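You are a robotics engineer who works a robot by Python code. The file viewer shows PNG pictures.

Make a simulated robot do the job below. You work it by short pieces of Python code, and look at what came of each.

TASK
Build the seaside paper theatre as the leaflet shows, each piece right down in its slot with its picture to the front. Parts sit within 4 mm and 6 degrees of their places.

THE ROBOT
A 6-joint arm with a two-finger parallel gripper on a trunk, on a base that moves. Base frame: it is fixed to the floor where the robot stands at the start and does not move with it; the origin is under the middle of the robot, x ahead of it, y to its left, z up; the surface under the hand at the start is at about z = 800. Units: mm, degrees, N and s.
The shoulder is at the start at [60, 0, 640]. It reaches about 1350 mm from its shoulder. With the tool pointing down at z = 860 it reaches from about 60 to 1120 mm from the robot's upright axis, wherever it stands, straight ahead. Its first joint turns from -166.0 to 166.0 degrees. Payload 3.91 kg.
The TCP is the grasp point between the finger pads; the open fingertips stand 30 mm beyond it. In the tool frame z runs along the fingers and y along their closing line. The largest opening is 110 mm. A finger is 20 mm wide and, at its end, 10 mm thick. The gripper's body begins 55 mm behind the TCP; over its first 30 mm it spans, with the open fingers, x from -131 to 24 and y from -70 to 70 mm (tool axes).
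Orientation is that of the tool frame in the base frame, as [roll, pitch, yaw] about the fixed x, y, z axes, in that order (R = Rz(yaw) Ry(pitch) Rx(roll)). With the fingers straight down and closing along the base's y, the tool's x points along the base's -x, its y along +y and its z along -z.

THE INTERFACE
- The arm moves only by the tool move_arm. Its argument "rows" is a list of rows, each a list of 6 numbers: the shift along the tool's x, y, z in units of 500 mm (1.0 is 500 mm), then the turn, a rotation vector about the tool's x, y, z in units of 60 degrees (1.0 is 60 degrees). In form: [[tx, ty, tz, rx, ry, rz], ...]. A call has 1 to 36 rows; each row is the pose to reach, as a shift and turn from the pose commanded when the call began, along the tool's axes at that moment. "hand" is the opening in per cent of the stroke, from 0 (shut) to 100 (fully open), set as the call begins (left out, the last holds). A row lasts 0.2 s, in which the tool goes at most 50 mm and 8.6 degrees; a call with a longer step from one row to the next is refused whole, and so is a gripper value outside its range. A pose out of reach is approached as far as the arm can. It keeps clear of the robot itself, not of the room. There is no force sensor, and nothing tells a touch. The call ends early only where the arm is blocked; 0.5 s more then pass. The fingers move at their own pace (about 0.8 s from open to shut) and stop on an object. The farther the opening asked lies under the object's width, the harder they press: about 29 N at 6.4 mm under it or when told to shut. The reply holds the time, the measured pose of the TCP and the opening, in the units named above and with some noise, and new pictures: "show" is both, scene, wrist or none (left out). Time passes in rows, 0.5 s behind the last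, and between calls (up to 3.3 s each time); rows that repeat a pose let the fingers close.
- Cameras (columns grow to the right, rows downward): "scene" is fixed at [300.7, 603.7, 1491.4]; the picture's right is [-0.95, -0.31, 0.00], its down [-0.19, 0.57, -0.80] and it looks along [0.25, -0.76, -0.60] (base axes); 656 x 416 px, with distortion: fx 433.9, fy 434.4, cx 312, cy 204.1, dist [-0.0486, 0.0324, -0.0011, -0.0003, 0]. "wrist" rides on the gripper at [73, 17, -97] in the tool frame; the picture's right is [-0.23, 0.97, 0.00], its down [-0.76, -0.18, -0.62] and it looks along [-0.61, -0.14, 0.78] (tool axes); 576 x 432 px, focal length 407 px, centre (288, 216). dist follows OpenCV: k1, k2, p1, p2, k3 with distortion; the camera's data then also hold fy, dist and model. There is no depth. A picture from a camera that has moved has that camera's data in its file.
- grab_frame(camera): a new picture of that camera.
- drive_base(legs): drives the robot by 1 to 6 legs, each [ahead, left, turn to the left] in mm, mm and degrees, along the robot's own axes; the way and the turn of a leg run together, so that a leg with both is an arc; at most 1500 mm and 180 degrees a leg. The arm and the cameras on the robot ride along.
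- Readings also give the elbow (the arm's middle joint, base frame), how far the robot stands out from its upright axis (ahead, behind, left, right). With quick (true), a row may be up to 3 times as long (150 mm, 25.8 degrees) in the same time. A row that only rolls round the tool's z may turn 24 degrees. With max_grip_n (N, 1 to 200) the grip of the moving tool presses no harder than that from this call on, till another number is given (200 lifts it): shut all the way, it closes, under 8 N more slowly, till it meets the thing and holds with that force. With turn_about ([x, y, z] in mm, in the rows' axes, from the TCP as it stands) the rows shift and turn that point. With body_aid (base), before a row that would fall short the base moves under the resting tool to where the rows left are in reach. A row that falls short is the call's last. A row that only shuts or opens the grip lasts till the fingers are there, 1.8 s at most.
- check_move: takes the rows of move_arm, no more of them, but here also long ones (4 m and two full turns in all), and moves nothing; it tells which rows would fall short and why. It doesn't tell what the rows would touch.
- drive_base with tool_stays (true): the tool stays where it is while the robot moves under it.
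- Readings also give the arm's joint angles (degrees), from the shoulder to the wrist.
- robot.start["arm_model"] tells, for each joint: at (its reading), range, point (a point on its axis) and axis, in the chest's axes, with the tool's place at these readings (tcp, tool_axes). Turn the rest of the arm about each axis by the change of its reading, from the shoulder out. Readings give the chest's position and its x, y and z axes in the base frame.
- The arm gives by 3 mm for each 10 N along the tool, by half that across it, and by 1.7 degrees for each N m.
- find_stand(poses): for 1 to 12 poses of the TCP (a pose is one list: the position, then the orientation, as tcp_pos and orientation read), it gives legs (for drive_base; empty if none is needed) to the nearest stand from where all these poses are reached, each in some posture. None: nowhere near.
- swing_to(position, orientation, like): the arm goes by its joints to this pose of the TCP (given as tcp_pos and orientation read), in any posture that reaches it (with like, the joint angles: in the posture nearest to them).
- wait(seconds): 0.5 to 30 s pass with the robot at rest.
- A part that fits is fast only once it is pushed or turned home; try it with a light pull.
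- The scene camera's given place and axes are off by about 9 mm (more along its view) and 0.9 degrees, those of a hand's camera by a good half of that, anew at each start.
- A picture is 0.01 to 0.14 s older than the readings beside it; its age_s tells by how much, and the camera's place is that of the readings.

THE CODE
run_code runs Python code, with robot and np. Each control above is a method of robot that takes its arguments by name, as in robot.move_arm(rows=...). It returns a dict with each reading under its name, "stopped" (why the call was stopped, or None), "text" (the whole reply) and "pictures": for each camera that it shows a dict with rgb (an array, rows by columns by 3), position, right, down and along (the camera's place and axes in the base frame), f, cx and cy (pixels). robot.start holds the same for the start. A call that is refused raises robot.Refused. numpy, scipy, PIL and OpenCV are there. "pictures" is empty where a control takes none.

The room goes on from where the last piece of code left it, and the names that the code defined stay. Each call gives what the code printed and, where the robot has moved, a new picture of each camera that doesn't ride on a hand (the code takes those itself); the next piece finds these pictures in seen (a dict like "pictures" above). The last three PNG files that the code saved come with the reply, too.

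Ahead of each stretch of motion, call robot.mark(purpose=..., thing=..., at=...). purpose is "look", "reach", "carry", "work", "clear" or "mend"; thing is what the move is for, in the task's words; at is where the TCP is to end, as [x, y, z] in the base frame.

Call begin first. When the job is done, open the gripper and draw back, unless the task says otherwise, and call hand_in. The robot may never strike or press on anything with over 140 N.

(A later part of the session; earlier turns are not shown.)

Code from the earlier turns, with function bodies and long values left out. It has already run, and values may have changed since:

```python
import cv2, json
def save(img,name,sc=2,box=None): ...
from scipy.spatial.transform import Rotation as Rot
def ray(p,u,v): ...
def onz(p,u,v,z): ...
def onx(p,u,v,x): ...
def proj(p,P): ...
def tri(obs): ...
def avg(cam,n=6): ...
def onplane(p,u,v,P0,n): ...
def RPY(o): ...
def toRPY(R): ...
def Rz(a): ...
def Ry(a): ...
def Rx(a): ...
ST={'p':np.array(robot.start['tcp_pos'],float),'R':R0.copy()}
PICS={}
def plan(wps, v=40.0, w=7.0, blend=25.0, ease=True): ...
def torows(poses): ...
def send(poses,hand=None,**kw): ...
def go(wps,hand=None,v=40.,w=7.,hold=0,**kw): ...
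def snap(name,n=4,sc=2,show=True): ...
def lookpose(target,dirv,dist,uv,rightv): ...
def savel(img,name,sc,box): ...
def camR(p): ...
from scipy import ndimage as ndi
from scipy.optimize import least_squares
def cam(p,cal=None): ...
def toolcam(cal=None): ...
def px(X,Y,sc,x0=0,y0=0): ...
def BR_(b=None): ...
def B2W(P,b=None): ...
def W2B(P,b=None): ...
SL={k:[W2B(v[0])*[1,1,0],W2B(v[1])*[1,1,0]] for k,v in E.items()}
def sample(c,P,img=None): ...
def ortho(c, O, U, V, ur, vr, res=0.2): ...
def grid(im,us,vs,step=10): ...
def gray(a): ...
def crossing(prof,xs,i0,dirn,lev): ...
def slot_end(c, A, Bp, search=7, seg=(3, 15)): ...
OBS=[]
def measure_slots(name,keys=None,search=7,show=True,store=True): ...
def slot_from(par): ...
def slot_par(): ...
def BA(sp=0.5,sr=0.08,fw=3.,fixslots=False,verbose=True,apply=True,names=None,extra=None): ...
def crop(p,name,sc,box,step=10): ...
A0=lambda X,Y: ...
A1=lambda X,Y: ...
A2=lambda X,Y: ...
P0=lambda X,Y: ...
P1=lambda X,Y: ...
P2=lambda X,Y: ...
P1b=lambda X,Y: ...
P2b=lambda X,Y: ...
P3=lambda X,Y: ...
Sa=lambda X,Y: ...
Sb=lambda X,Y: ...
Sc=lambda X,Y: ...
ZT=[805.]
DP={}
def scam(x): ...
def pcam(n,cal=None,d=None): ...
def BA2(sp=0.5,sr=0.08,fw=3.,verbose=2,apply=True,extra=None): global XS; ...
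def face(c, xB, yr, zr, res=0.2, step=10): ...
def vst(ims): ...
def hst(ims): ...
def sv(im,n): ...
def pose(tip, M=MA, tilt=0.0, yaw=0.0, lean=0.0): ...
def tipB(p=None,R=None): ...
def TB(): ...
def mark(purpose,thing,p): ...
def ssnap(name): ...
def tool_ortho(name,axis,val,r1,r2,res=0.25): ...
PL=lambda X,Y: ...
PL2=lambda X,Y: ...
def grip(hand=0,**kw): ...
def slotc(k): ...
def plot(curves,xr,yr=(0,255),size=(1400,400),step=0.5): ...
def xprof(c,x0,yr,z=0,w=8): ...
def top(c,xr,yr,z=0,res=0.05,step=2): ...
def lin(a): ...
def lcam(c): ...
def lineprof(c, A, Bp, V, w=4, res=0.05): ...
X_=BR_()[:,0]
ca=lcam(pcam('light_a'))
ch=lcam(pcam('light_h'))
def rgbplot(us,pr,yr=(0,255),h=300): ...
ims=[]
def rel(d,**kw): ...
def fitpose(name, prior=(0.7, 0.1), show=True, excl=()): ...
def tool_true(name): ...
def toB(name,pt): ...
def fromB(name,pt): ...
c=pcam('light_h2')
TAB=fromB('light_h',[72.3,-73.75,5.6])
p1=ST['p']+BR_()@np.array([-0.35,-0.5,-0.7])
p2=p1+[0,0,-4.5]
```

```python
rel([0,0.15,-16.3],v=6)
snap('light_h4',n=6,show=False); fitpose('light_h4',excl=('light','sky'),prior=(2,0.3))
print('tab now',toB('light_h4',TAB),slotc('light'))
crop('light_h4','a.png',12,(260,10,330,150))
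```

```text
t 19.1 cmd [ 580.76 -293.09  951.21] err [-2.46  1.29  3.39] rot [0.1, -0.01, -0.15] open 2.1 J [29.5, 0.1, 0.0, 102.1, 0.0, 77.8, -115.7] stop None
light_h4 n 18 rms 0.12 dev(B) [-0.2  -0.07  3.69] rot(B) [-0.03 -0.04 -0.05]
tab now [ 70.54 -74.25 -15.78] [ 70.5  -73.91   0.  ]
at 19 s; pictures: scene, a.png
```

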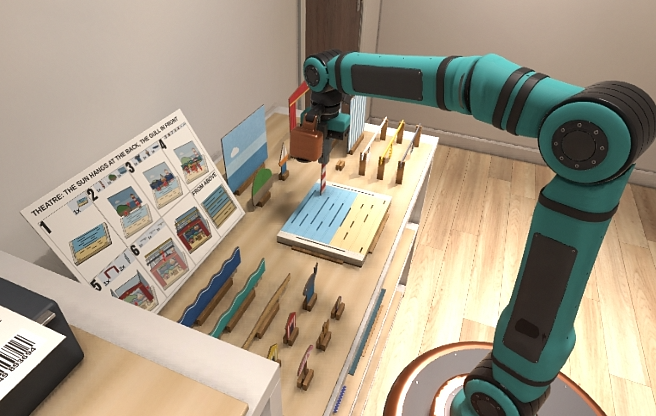

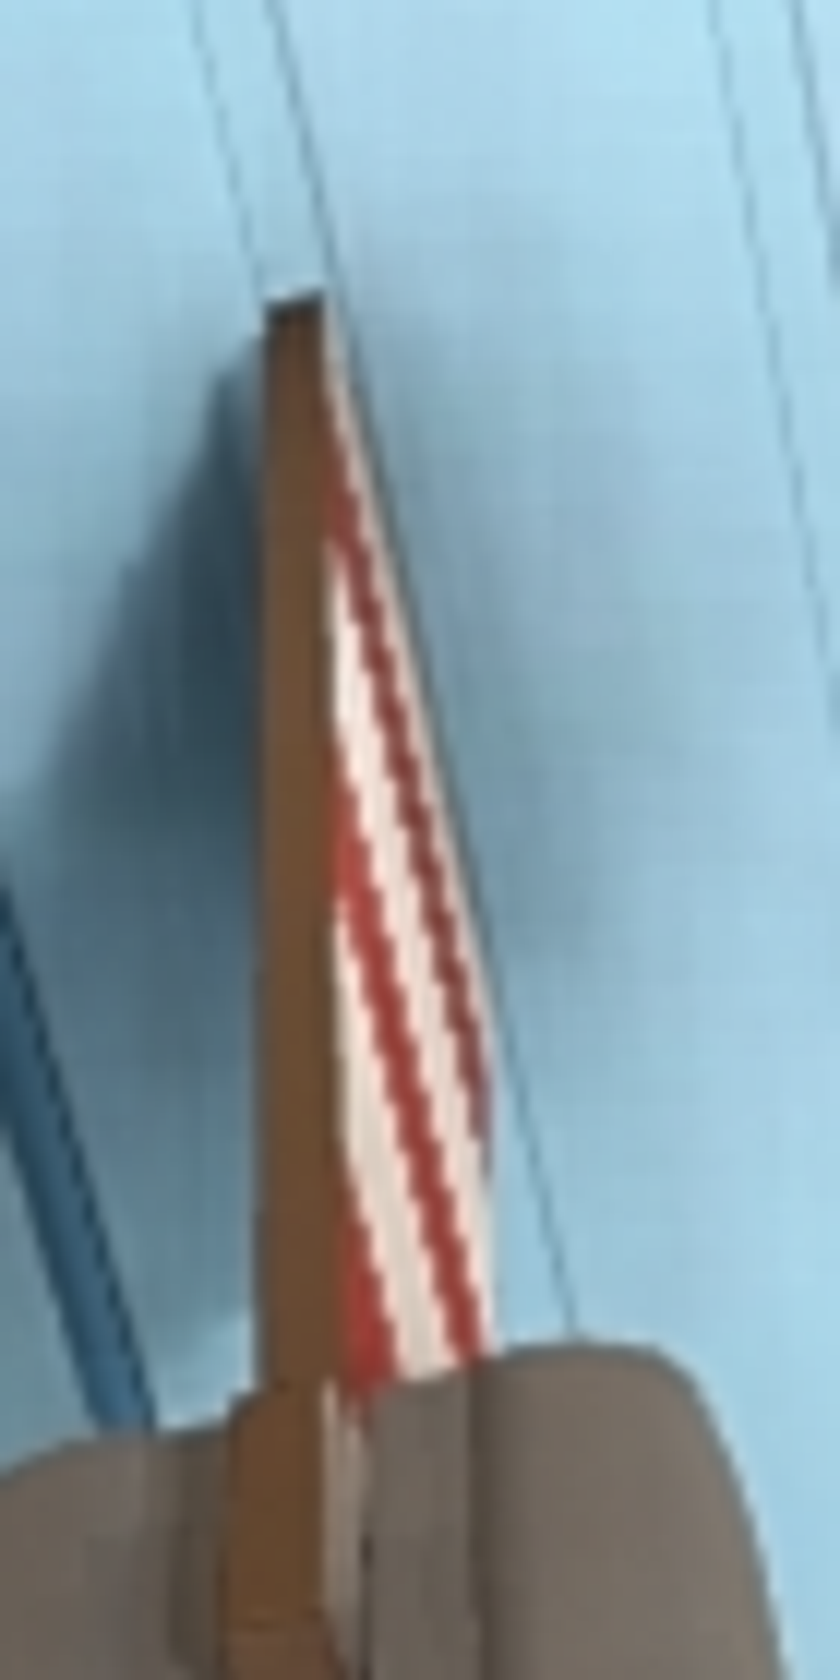

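```python
mark('work','lighthouse',ST['p']+[0,0,4.6])
rel([0,0,4.6],v=4,hold=1)
snap('light_h5',n=6,show=False); fitpose('light_h5',excl=('light','sky'),prior=(2,0.3))
print('tab now',toB('light_h5',TAB),slotc('light'))
sv(hst([crop('light_h4',None,12,(265,20,320,100)),crop('light_h5',None,12,(265,20,320,100))]),'a.png')
```

```text
t 20.1 cmd [ 580.76 -293.09  955.81] err [-2.26 -0.01  1.89] rot [0.1, -0.01, -0.15] open 2.1 J [29.5, 0.1, 0.0, 101.9, 0.1, 77.9, -115.8] stop None
light_h5 n 18 rms 0.15 dev(B) [-0.31 -0.35  0.36] rot(B) [ 0.05 -0.03 -0.07]
tab now [ 70.41 -74.31 -14.52] [ 70.5  -73.91   0.  ]
at 20 s; pictures: scene, a.png
```

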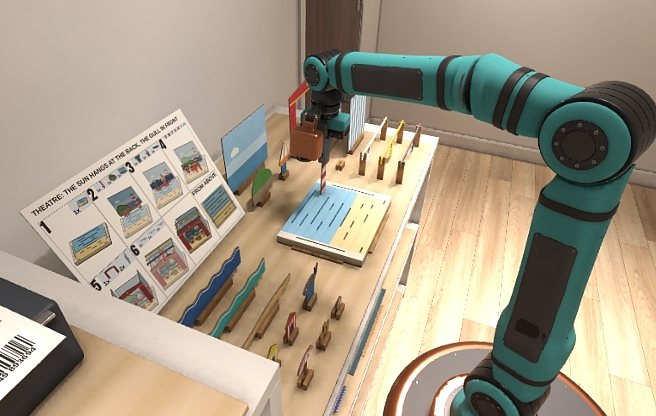

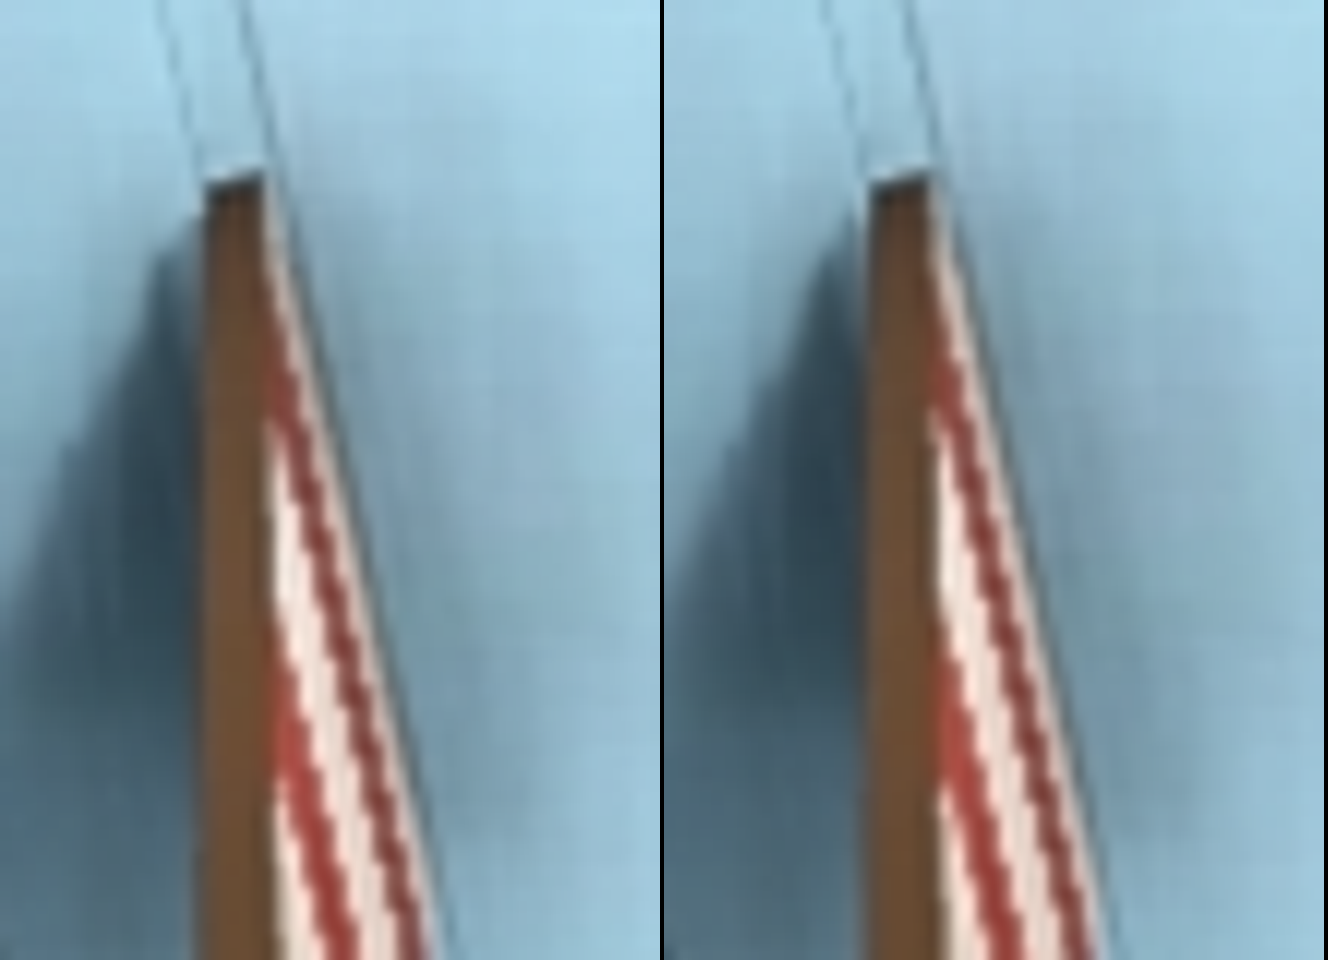

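```python
mark('work','lighthouse',ST['p']+[0,0,-8])
rel([0,0,-8],v=4,hold=1)
snap('light_h6',n=6,show=False); fitpose('light_h6',excl=('light','sky'),prior=(4,0.3))
print('tab now',toB('light_h6',TAB),slotc('light'))
sv(hst([crop('light_h4',None,8,(265,20,320,190)),crop('light_h6',None,8,(265,20,320,190))]),'a.png')
```

```text
t 21.1 cmd [ 580.76 -293.09  947.81] err [-3.56  0.19  7.79] rot [-0.11, -0.09, -0.05] open 2.1 J [29.5, 0.1, 0.0, 102.1, 0.1, 77.6, -115.8] stop None
light_h6 n 16 rms 0.14 dev(B) [-0.4  -0.35  6.83] rot(B) [-0.01 -0.15 -0.08]
tab now [ 70.62 -74.46 -16.04] [ 70.5  -73.91   0.  ]
at 21 s; pictures: scene, a.png
```

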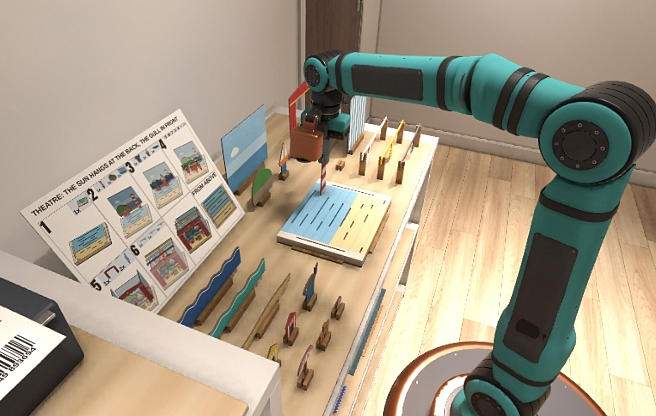

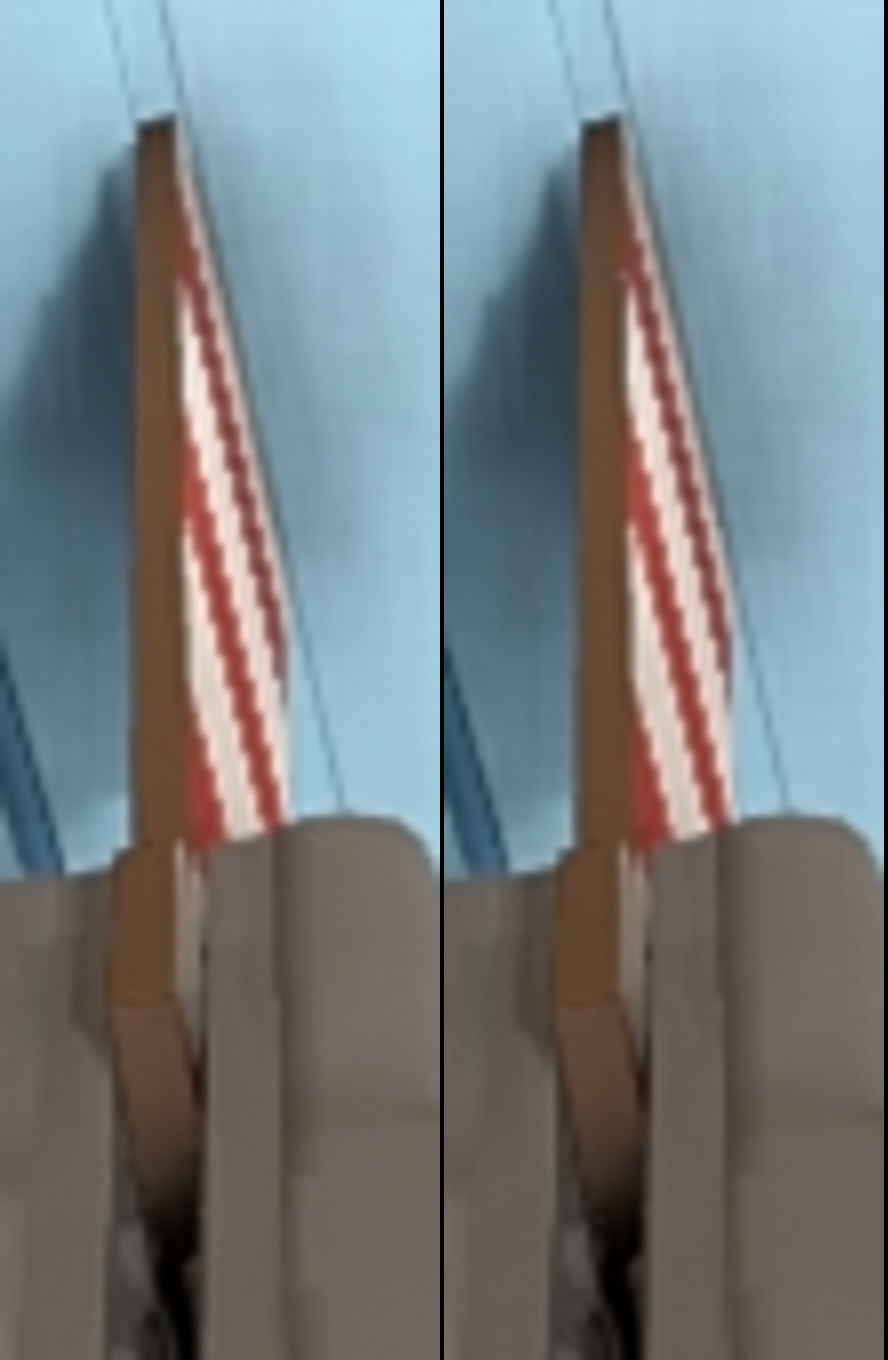

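```python
rel([0,0,7.6],v=5,hold=1)
snap('light_h7',n=6,show=False); fitpose('light_h7',excl=('light','sky'),prior=(2,0.3))
print('tab now',toB('light_h7',TAB),slotc('light'))
```

```text
t 22.2 cmd [ 580.76 -293.09  955.41] err [-3.26 -0.21  0.39] rot [0.21, 0.09, -0.05] open 2.1 J [29.5, 0.1, 0.0, 102.0, 0.1, 77.8, -115.8] stop None
light_h7 n 18 rms 0.12 dev(B) [-0.25 -0.64 -0.33] rot(B) [ 0.02 -0.05 -0.07]
tab now [ 70.53 -74.69 -15.6 ] [ 70.5  -73.91   0.  ]
at 22 s; pictures: scene
```

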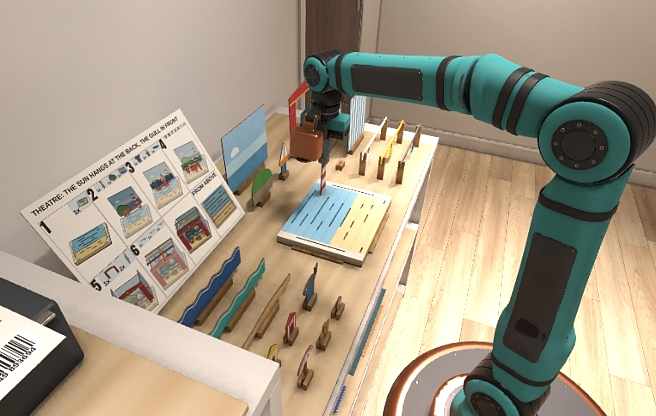

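```python
def relpose(n1,n2,xr=(-75,56),yr=(-75,75)):
    # pose deviation of n2 that best aligns the base with picture n1
    c1=pcam(n1); xs,ys=np.meshgrid(np.arange(xr[0],xr[1],0.5),np.arange(yr[0],yr[1],0.5)); P=B2W(np.stack([xs,ys,0*xs],-1))
    def hp(rgb): g=gray(rgb); return cv2.GaussianBlur(g,(0,0),0.8)-cv2.GaussianBlur(g,(0,0),4)
    g1=hp(PICS[n1]['rgb']); g2=hp(PICS[n2]['rgb']); a=sample(c1,P,g1)
    uv=proj(c1,P.reshape(-1,3)).reshape(*xs.shape,2); m=(uv[...,0]>8)&(uv[...,0]<568)&(uv[...,1]>8)&(uv[...,1]<262-(uv[...,0]-288)*0.16-12)&((uv[...,0]>358)|(uv[...,1]<110))
    def f(d):
        u=proj(pcam(n2,d=d),P[m]); return ndi.map_coordinates(g2,[u[:,1],u[:,0]],order=3,prefilter=False)-ndi.map_coordinates(g1,[uv[m][:,1],uv[m][:,0]],order=3,prefilter=False)
    R=least_squares(f,DP[n2],diff_step=None,x_scale=[1,1,1,.2,.2,.2],loss='soft_l1',f_scale=3); return R.x
for n in ('light_h4','light_h5','light_h6','light_h7'):
    d=relpose('light_h4',n); old=DP[n].copy(); DP[n]=d; print(n,BR_().T@d[:3],BR_().T@d[3:],toB(n,TAB)); DP[n]=old
```

```text
light_h4 [-0.2  -0.07  3.69] [-0.03 -0.04 -0.05] [ 70.54 -74.25 -15.78]
light_h5 [-0.31 -0.11  0.53] [-0.03 -0.05 -0.05] [ 70.45 -74.29 -14.35]
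light_h6 [-0.51 -0.17  7.  ] [-0.05 -0.22 -0.05] [ 70.67 -74.38 -15.88]
light_h7 [-0.19 -0.47 -0.39] [-0.01 -0.03 -0.05] [ 70.53 -74.6  -15.67]
at 22 s; pictures: none, as the robot has not moved
```

```python
rel([0,0,1.5],v=3,hold=1)
snap('light_h8',n=6,show=False); fitpose('light_h8',excl=('light','sky'),prior=(2,0.3))
DP['light_h8']=relpose('light_h4','light_h8'); print(BR_().T@DP['light_h8'][:3],'tab now',toB('light_h8',TAB),slotc('light'))
sv(hst([crop('light_h4',None,8,(265,20,320,190)),crop('light_h8',None,8,(265,20,320,190))]),'a.png')
```

```text
t 23.1 cmd [ 580.76 -293.09  956.91] err [-2.86  1.69  1.49] rot [0.2, -0.01, -0.05] open 2.1 J [29.5, 0.0, 0.0, 101.9, 0.1, 78.0, -115.7] stop None
light_h8 n 18 rms 0.16 dev(B) [-0.55  0.07  0.25] rot(B) [ 0.01 -0.09 -0.06]
[-0.51  0.25  0.35] tab now [ 70.35 -73.97 -13.43] [ 70.5  -73.91   0.  ]
at 23 s; pictures: scene, a.png
```

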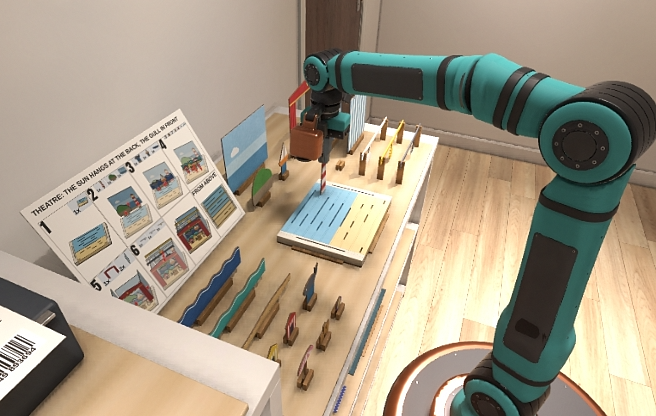

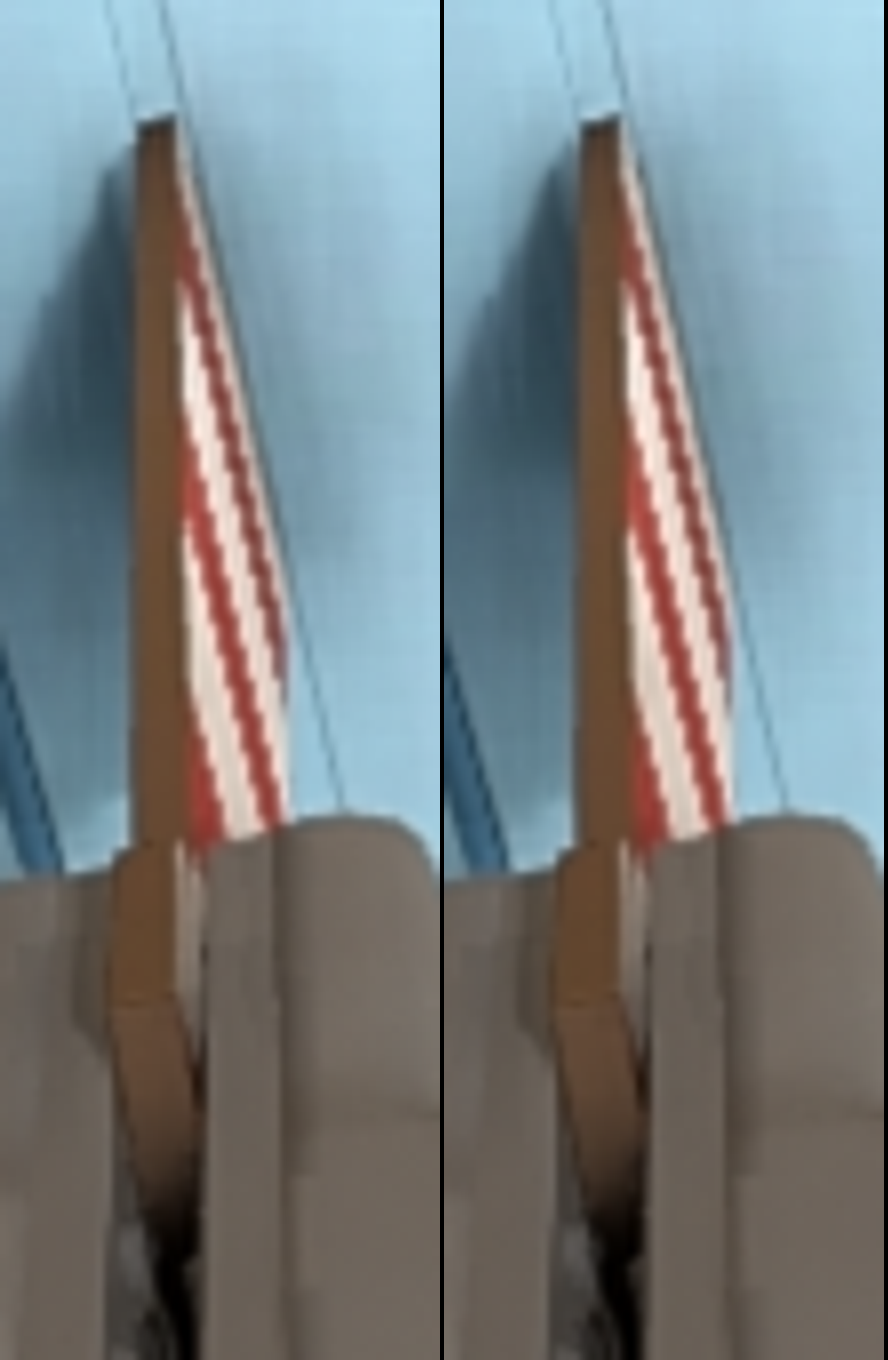

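```python
mark('carry','lighthouse',ST['p']+[0,0,-3.8])
rel([0,0,-3.8],v=5)
g=tipB()
mark('clear','lighthouse',pose([g[0],g[1],142])[0])
grip(22)
HY=-9.5
mark('reach','hill',pose([210.9,HY,TB()+76])[0])
go([(*pose([g[0],g[1],135]),30),pose([g[0]+20,g[1]+10,148]),pose([200,HY-4,130]),(*pose([210.9,HY,TB()+116]),25)])
snap('hill_a',sc=2.5)
```

```text
t 23.7 cmd [ 580.76 -293.09  953.11] err [-1.16 -0.31  1.79] rot [0.11, 0.09, -0.05] open 2.1 J [29.4, 0.1, 0.0, 102.0, 0.0, 77.8, -115.7] stop None
t 24.4 cmd [ 580.76 -293.09  953.11] err [-2.76 -0.41  0.49] rot [0.21, 0.19, -0.05] open 24.0 J [29.5, 0.2, 0.0, 102.1, 0.0, 77.7, -115.7] stop None
t 26.7 cmd [ 724.6  -237.76  953.28] err [-3.    0.06  0.52] rot [0.21, 0.19, -0.04] open 24.0 J [19.8, 10.4, 0.0, 89.9, 0.0, 79.7, -106.0] stop None
at 27 s; pictures: scene, hill_a.png
```

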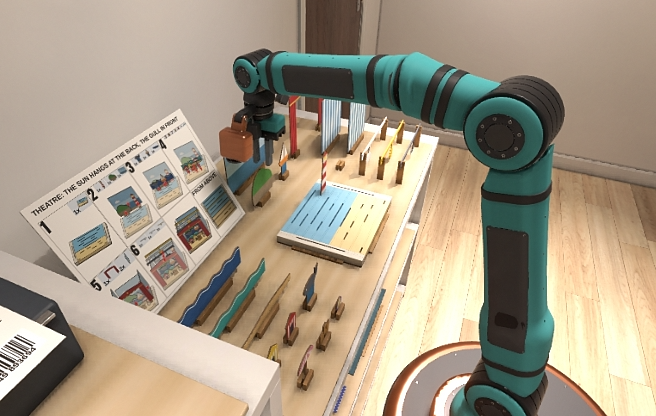

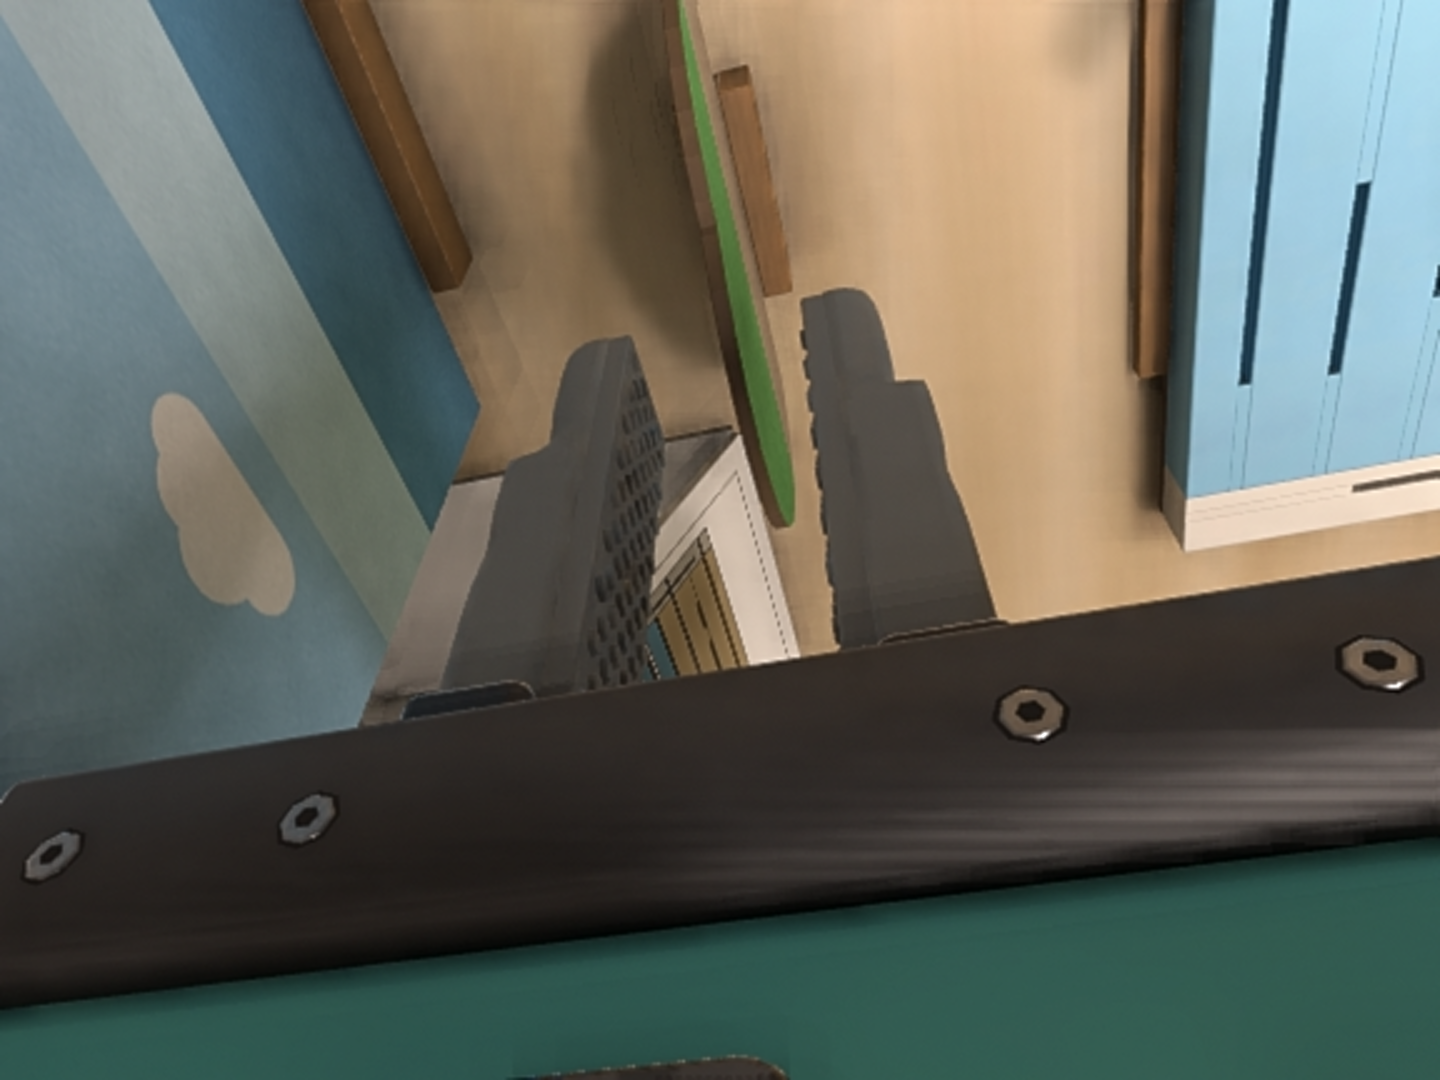

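```python
_=measure_slots('hill_a',search=3)
fitpose('hill_a')
c=pcam('hill_a'); HS=TB()+15.7
sv(hst([top(c,(222,196),(-34,34),HS,0.06),top(c,(222,196),(-40,28),TB()+88,0.06),top(c,(222,196),(-34,34),TB()+104,0.06)]),'c.png')
print(tipB())
```

```text
hill 0 d [1.39 0.73] w 3.03 c 152 [545.17  72.7 ]
hill 1 d [1.33 0.41] w 3.01 c 148 [533.19 149.14]
sky 1 d [1.26 0.44] w 3.04 c 141 [497.51 153.35]
wallL 1 d [1.24 0.24] w 2.74 c 148 [540.57 195.06]
hill_a n 4 rms 0.11 dev(B) [-0.77 -1.27  0.97] rot(B) [-0.01  0.04 -0.05]
[210.9   -9.5   94.61]
at 27 s; pictures: c.png
```

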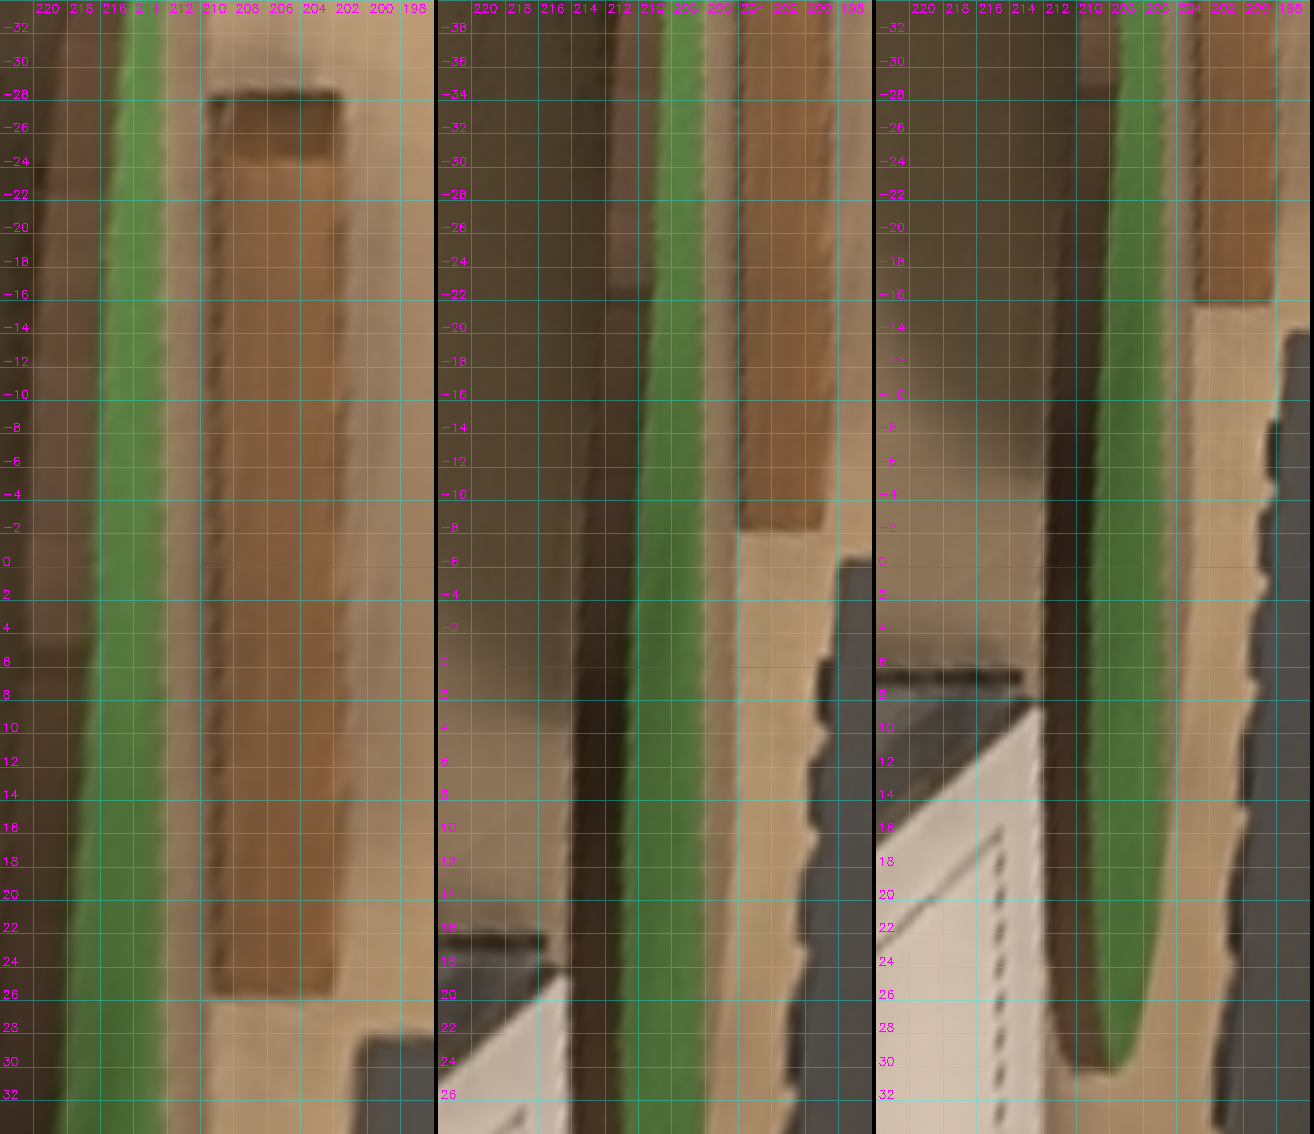

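```python
go([pose([211.7,HY,TB()+76])],v=25)
grip(0)
snap('hill_g',n=6,sc=2)
_=measure_slots('hill_g',search=3); fitpose('hill_g')
c=pcam('hill_g')
sv(hst([top(c,(222,196),(-34,34),HS,0.06),top(c,(222,196),(-40,28),TB()+88,0.06)]),'c.png')
```

```text
t 28.0 cmd [ 725.4  -237.81  913.28] err [-2.5   0.61  2.02] rot [0.21, 0.19, -0.04] open 24.0 J [19.7, 11.0, 0.0, 93.3, 0.0, 75.7, -106.0] stop None
t 28.8 cmd [ 725.4  -237.81  913.28] err [-3.    0.31  1.92] rot [-0.09, 0.11, -0.04] open 2.1 J [19.7, 10.9, 0.0, 93.4, -0.2, 75.6, -105.9] stop None
sky 1 d [1.24 0.78] w 3.06 c 137 [526.65 189.22]
hill_g n 1 rms 0.02 dev(B) [-1.2  -0.6  -0.08] rot(B) [-0.02  0.01  0.04]
at 29 s; pictures: scene, hill_g.png, c.png
```

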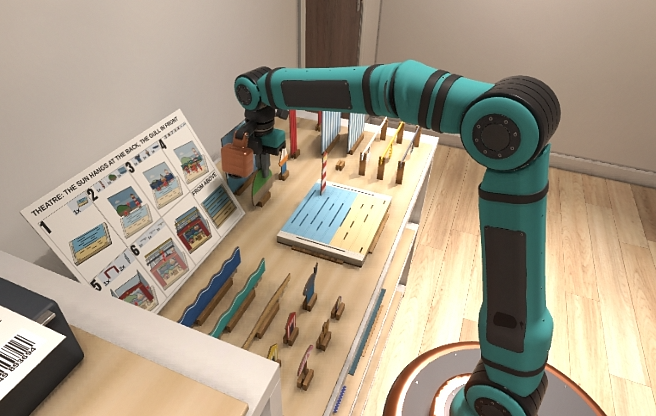

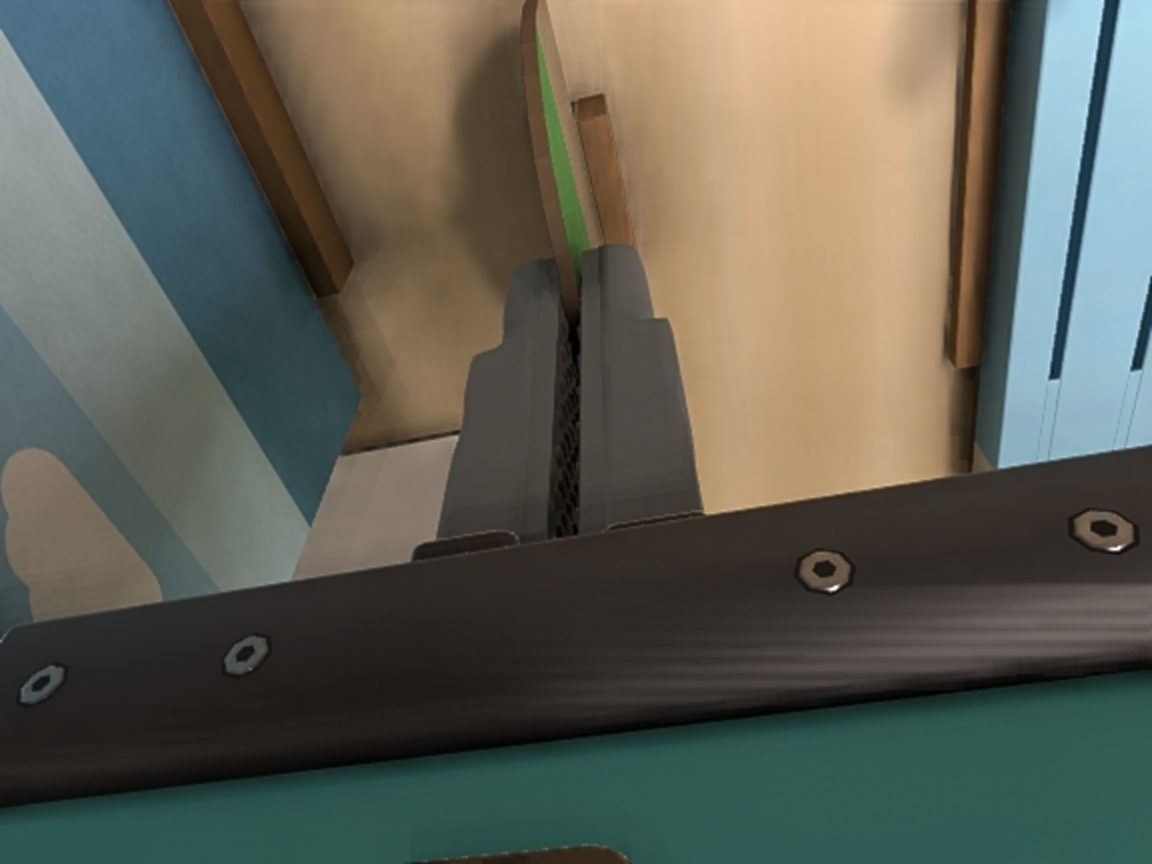

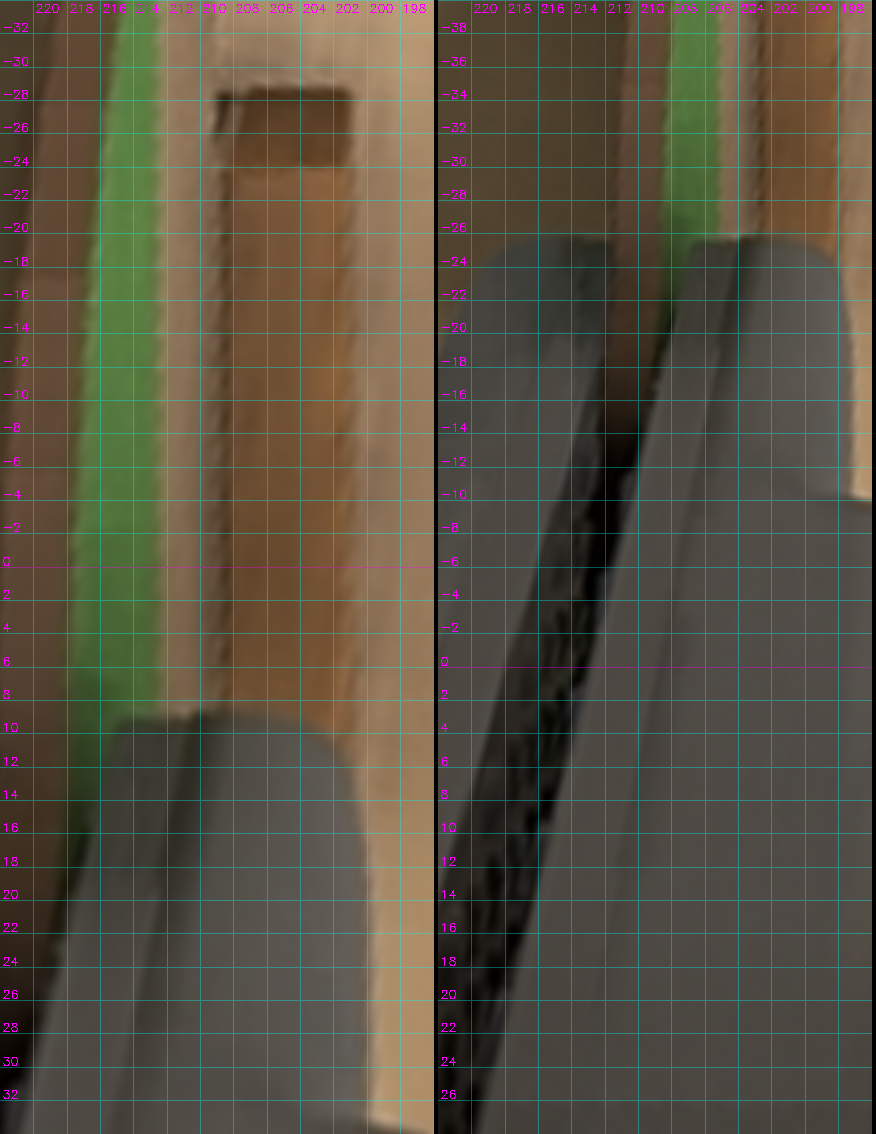

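```python
TAB=fromB('hill_g',[210.7,1.2,TB()]); TAB[1]=0.3; print(TAB)
def pose_for(tabB,R,TAB): return B2W(tabB)-R@TAB, R
def tabcmd(): return W2B(ST['p']+ST['R']@TAB)
s=slotc('hill'); R_=ST['R'].copy(); t=tabcmd()
mark('carry','hill',pose_for([s[0],s[1],-17],R_,TAB)[0])
go([(*pose_for(t+[0,0,24],R_,TAB),18),(*pose_for([t[0]-15,t[1]+4,20],R_,TAB),30),(*pose_for([s[0]+14,s[1]-3,18],R_,TAB),40),(*pose_for([s[0]+1.4,s[1],3],R_,TAB),14)])
snap('hill_h',n=6,sc=2); fitpose('hill_h',excl=('hill','light'))
print('tab now',toB('hill_h',TAB),s,SL['hill'])
c=pcam('hill_h'); sv(hst([top(c,(80,62),(10,70),0,0.06),top(c,(80,62),(10,70),3,0.06)]),'c.png')
```

```text
[-11.33   0.3  105.92]
t 31.3 cmd [ 589.5  -178.63  937.59] err [-3.5   2.03  1.01] rot [-0.09, 0.21, -0.04] open 2.1 J [18.5, -3.4, 0.0, 107.5, -0.2, 75.9, -104.7] stop None
hill_h n 7 rms 0.24 dev(B) [-0.27  0.59  0.86] rot(B) [-0.03  0.01 -0.04]
tab now [71.64 52.49  3.85] [70.51 51.95  0.  ] [array([70.51, 26.64,  0.  ]), array([70.51, 77.26,  0.  ])]
at 31 s; pictures: scene, hill_h.png, c.png
```

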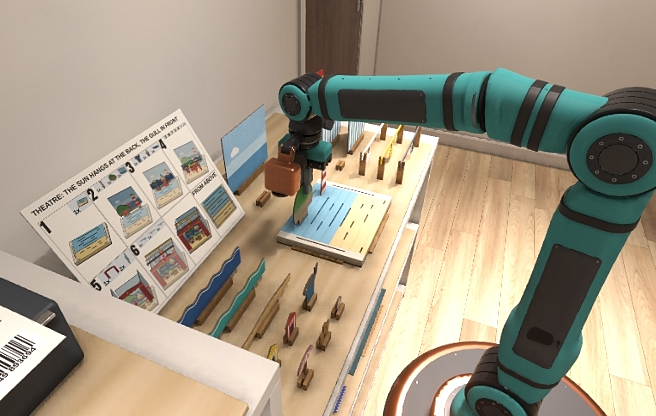

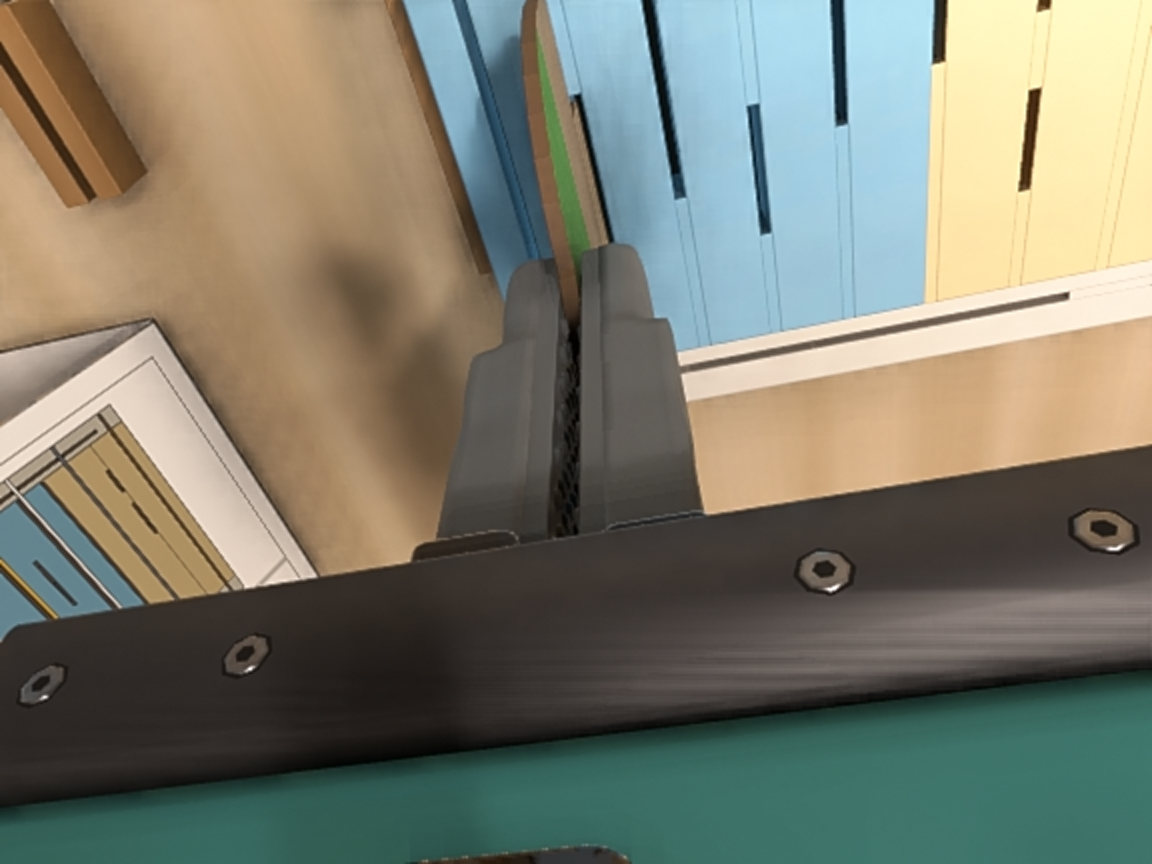

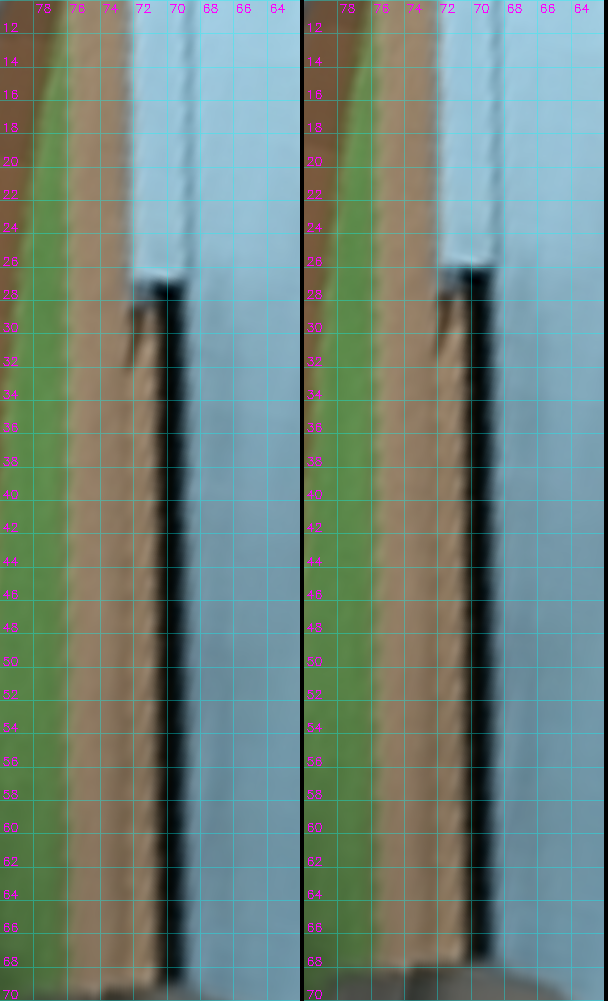

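```python
def gapprof(name,k,y0,y1,w=5):
    c=lcam(pcam(name)); s=slotc(k)
    return lineprof(c,B2W([s[0],y0,0]),B2W([s[0],y1,0]),BR_()[:,0],w)
def darkgap(us,pr,lo=-2.2,hi=2.0):
    g=gray(pr); m=(us>lo)&(us<hi); i0=np.where(m)[0][np.argmin(g[m])]; d=g[i0]
    a=g[(us>-3.8)&(us<-2.8)].mean(); u1=crossing(g,us,i0,-1,(a+d)/2)
    j=i0+np.argmax(g[i0:i0+30]); 
    # plateau of the tab face: about 0.6 mm past the steepest rise
    gr=np.gradient(g); k_=i0+np.argmax(gr[i0:i0+30]); b=g[k_+8:k_+16].mean(); u2=crossing(g,us,i0,1,(b+d)/2)
    return u1,u2
ims=[]
for y0,y1 in [(33,45),(53,65)]:
    us,pr=gapprof('hill_h','hill',y0,y1); ims.append(rgbplot(us,pr,(0,140))); print(darkgap(us,pr))
us,pr=gapprof('light_h','light',-82,-70); print('light',darkgap(us,pr),toB('light_h',[0.19,0.36,142.02]))
c=lcam(pcam('hill_h'))
ims.append(rgbplot(*lineprof(c,B2W([71.2,28,0]),B2W([71.9,28,0]),BR_()[:,1],5),(0,200)))
ims.append(rgbplot(*lineprof(c,B2W([69.5,28,0]),B2W([70.1,28,0]),BR_()[:,1],5),(0,200)))
sv(vst(ims),'b.png')
```

```text
(np.float64(-1.7643417279041744), np.float64(0.20675637778367678))
(np.float64(-1.7477405178446581), np.float64(0.22853348237714713))
light (np.float64(-1.5996591110974687), np.float64(0.6390931823213453)) [ 72.3 -74.    5.6]
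at 31 s; pictures: b.png
```

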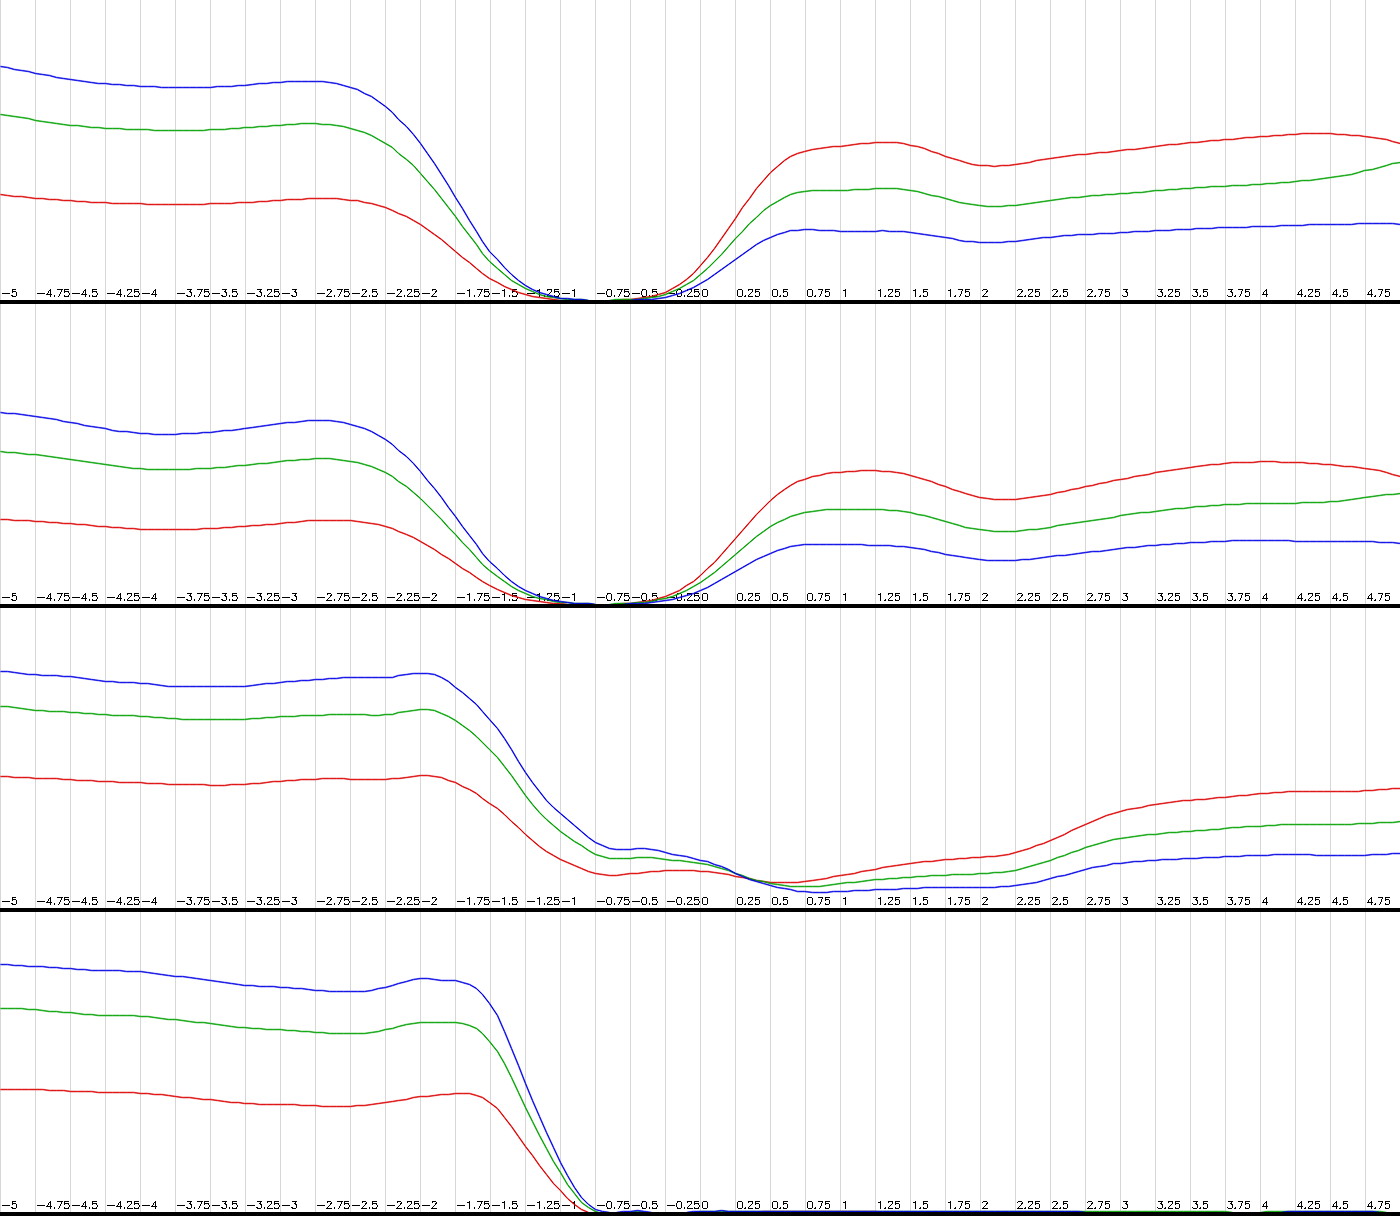

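```python
def enter(dx,dy,h,depth=3.,R=None):
    R=ST['R'] if R is None else R
    t0=ST['p']+ST['R']@TAB+BR_()@np.array([dx,dy,0.])
    zs=[max(h-1,1.8) if h>2 else h,1.2,0.2,-1.0,-depth]
    return send([(t0+[0,0,z-h]-R@TAB,R) for z in zs])
def check(name,k,excl=(),show=True,box=(250,0,330,140)):
    snap(name,n=5,show=False); fitpose(name,excl=tuple(excl)+(k,),prior=(2,0.2))
    print('tab now',toB(name,TAB),'cmd',tabcmd(),'slot',slotc(k))
    if show: crop(name,'a.png',8,box)
enter(-1.45,-0.25,3.5)
check('hill_h2','hill',('light',))
```

```text
t 32.8 cmd [ 588.03 -178.79  931.09] err [-1.63  1.59  1.91] rot [0.11, 0.19, -0.14] open 2.1 J [18.7, -3.3, 0.0, 108.1, 0.1, 75.3, -105.0] stop None
hill_h2 n 7 rms 0.20 dev(B) [0.22 0.51 0.96] rot(B) [-0.01  0.03 -0.08]
tab now [70.64 52.2  -2.54] cmd [70.46 51.7  -3.5 ] slot [70.51 51.95  0.  ]
at 33 s; pictures: scene, a.png
```

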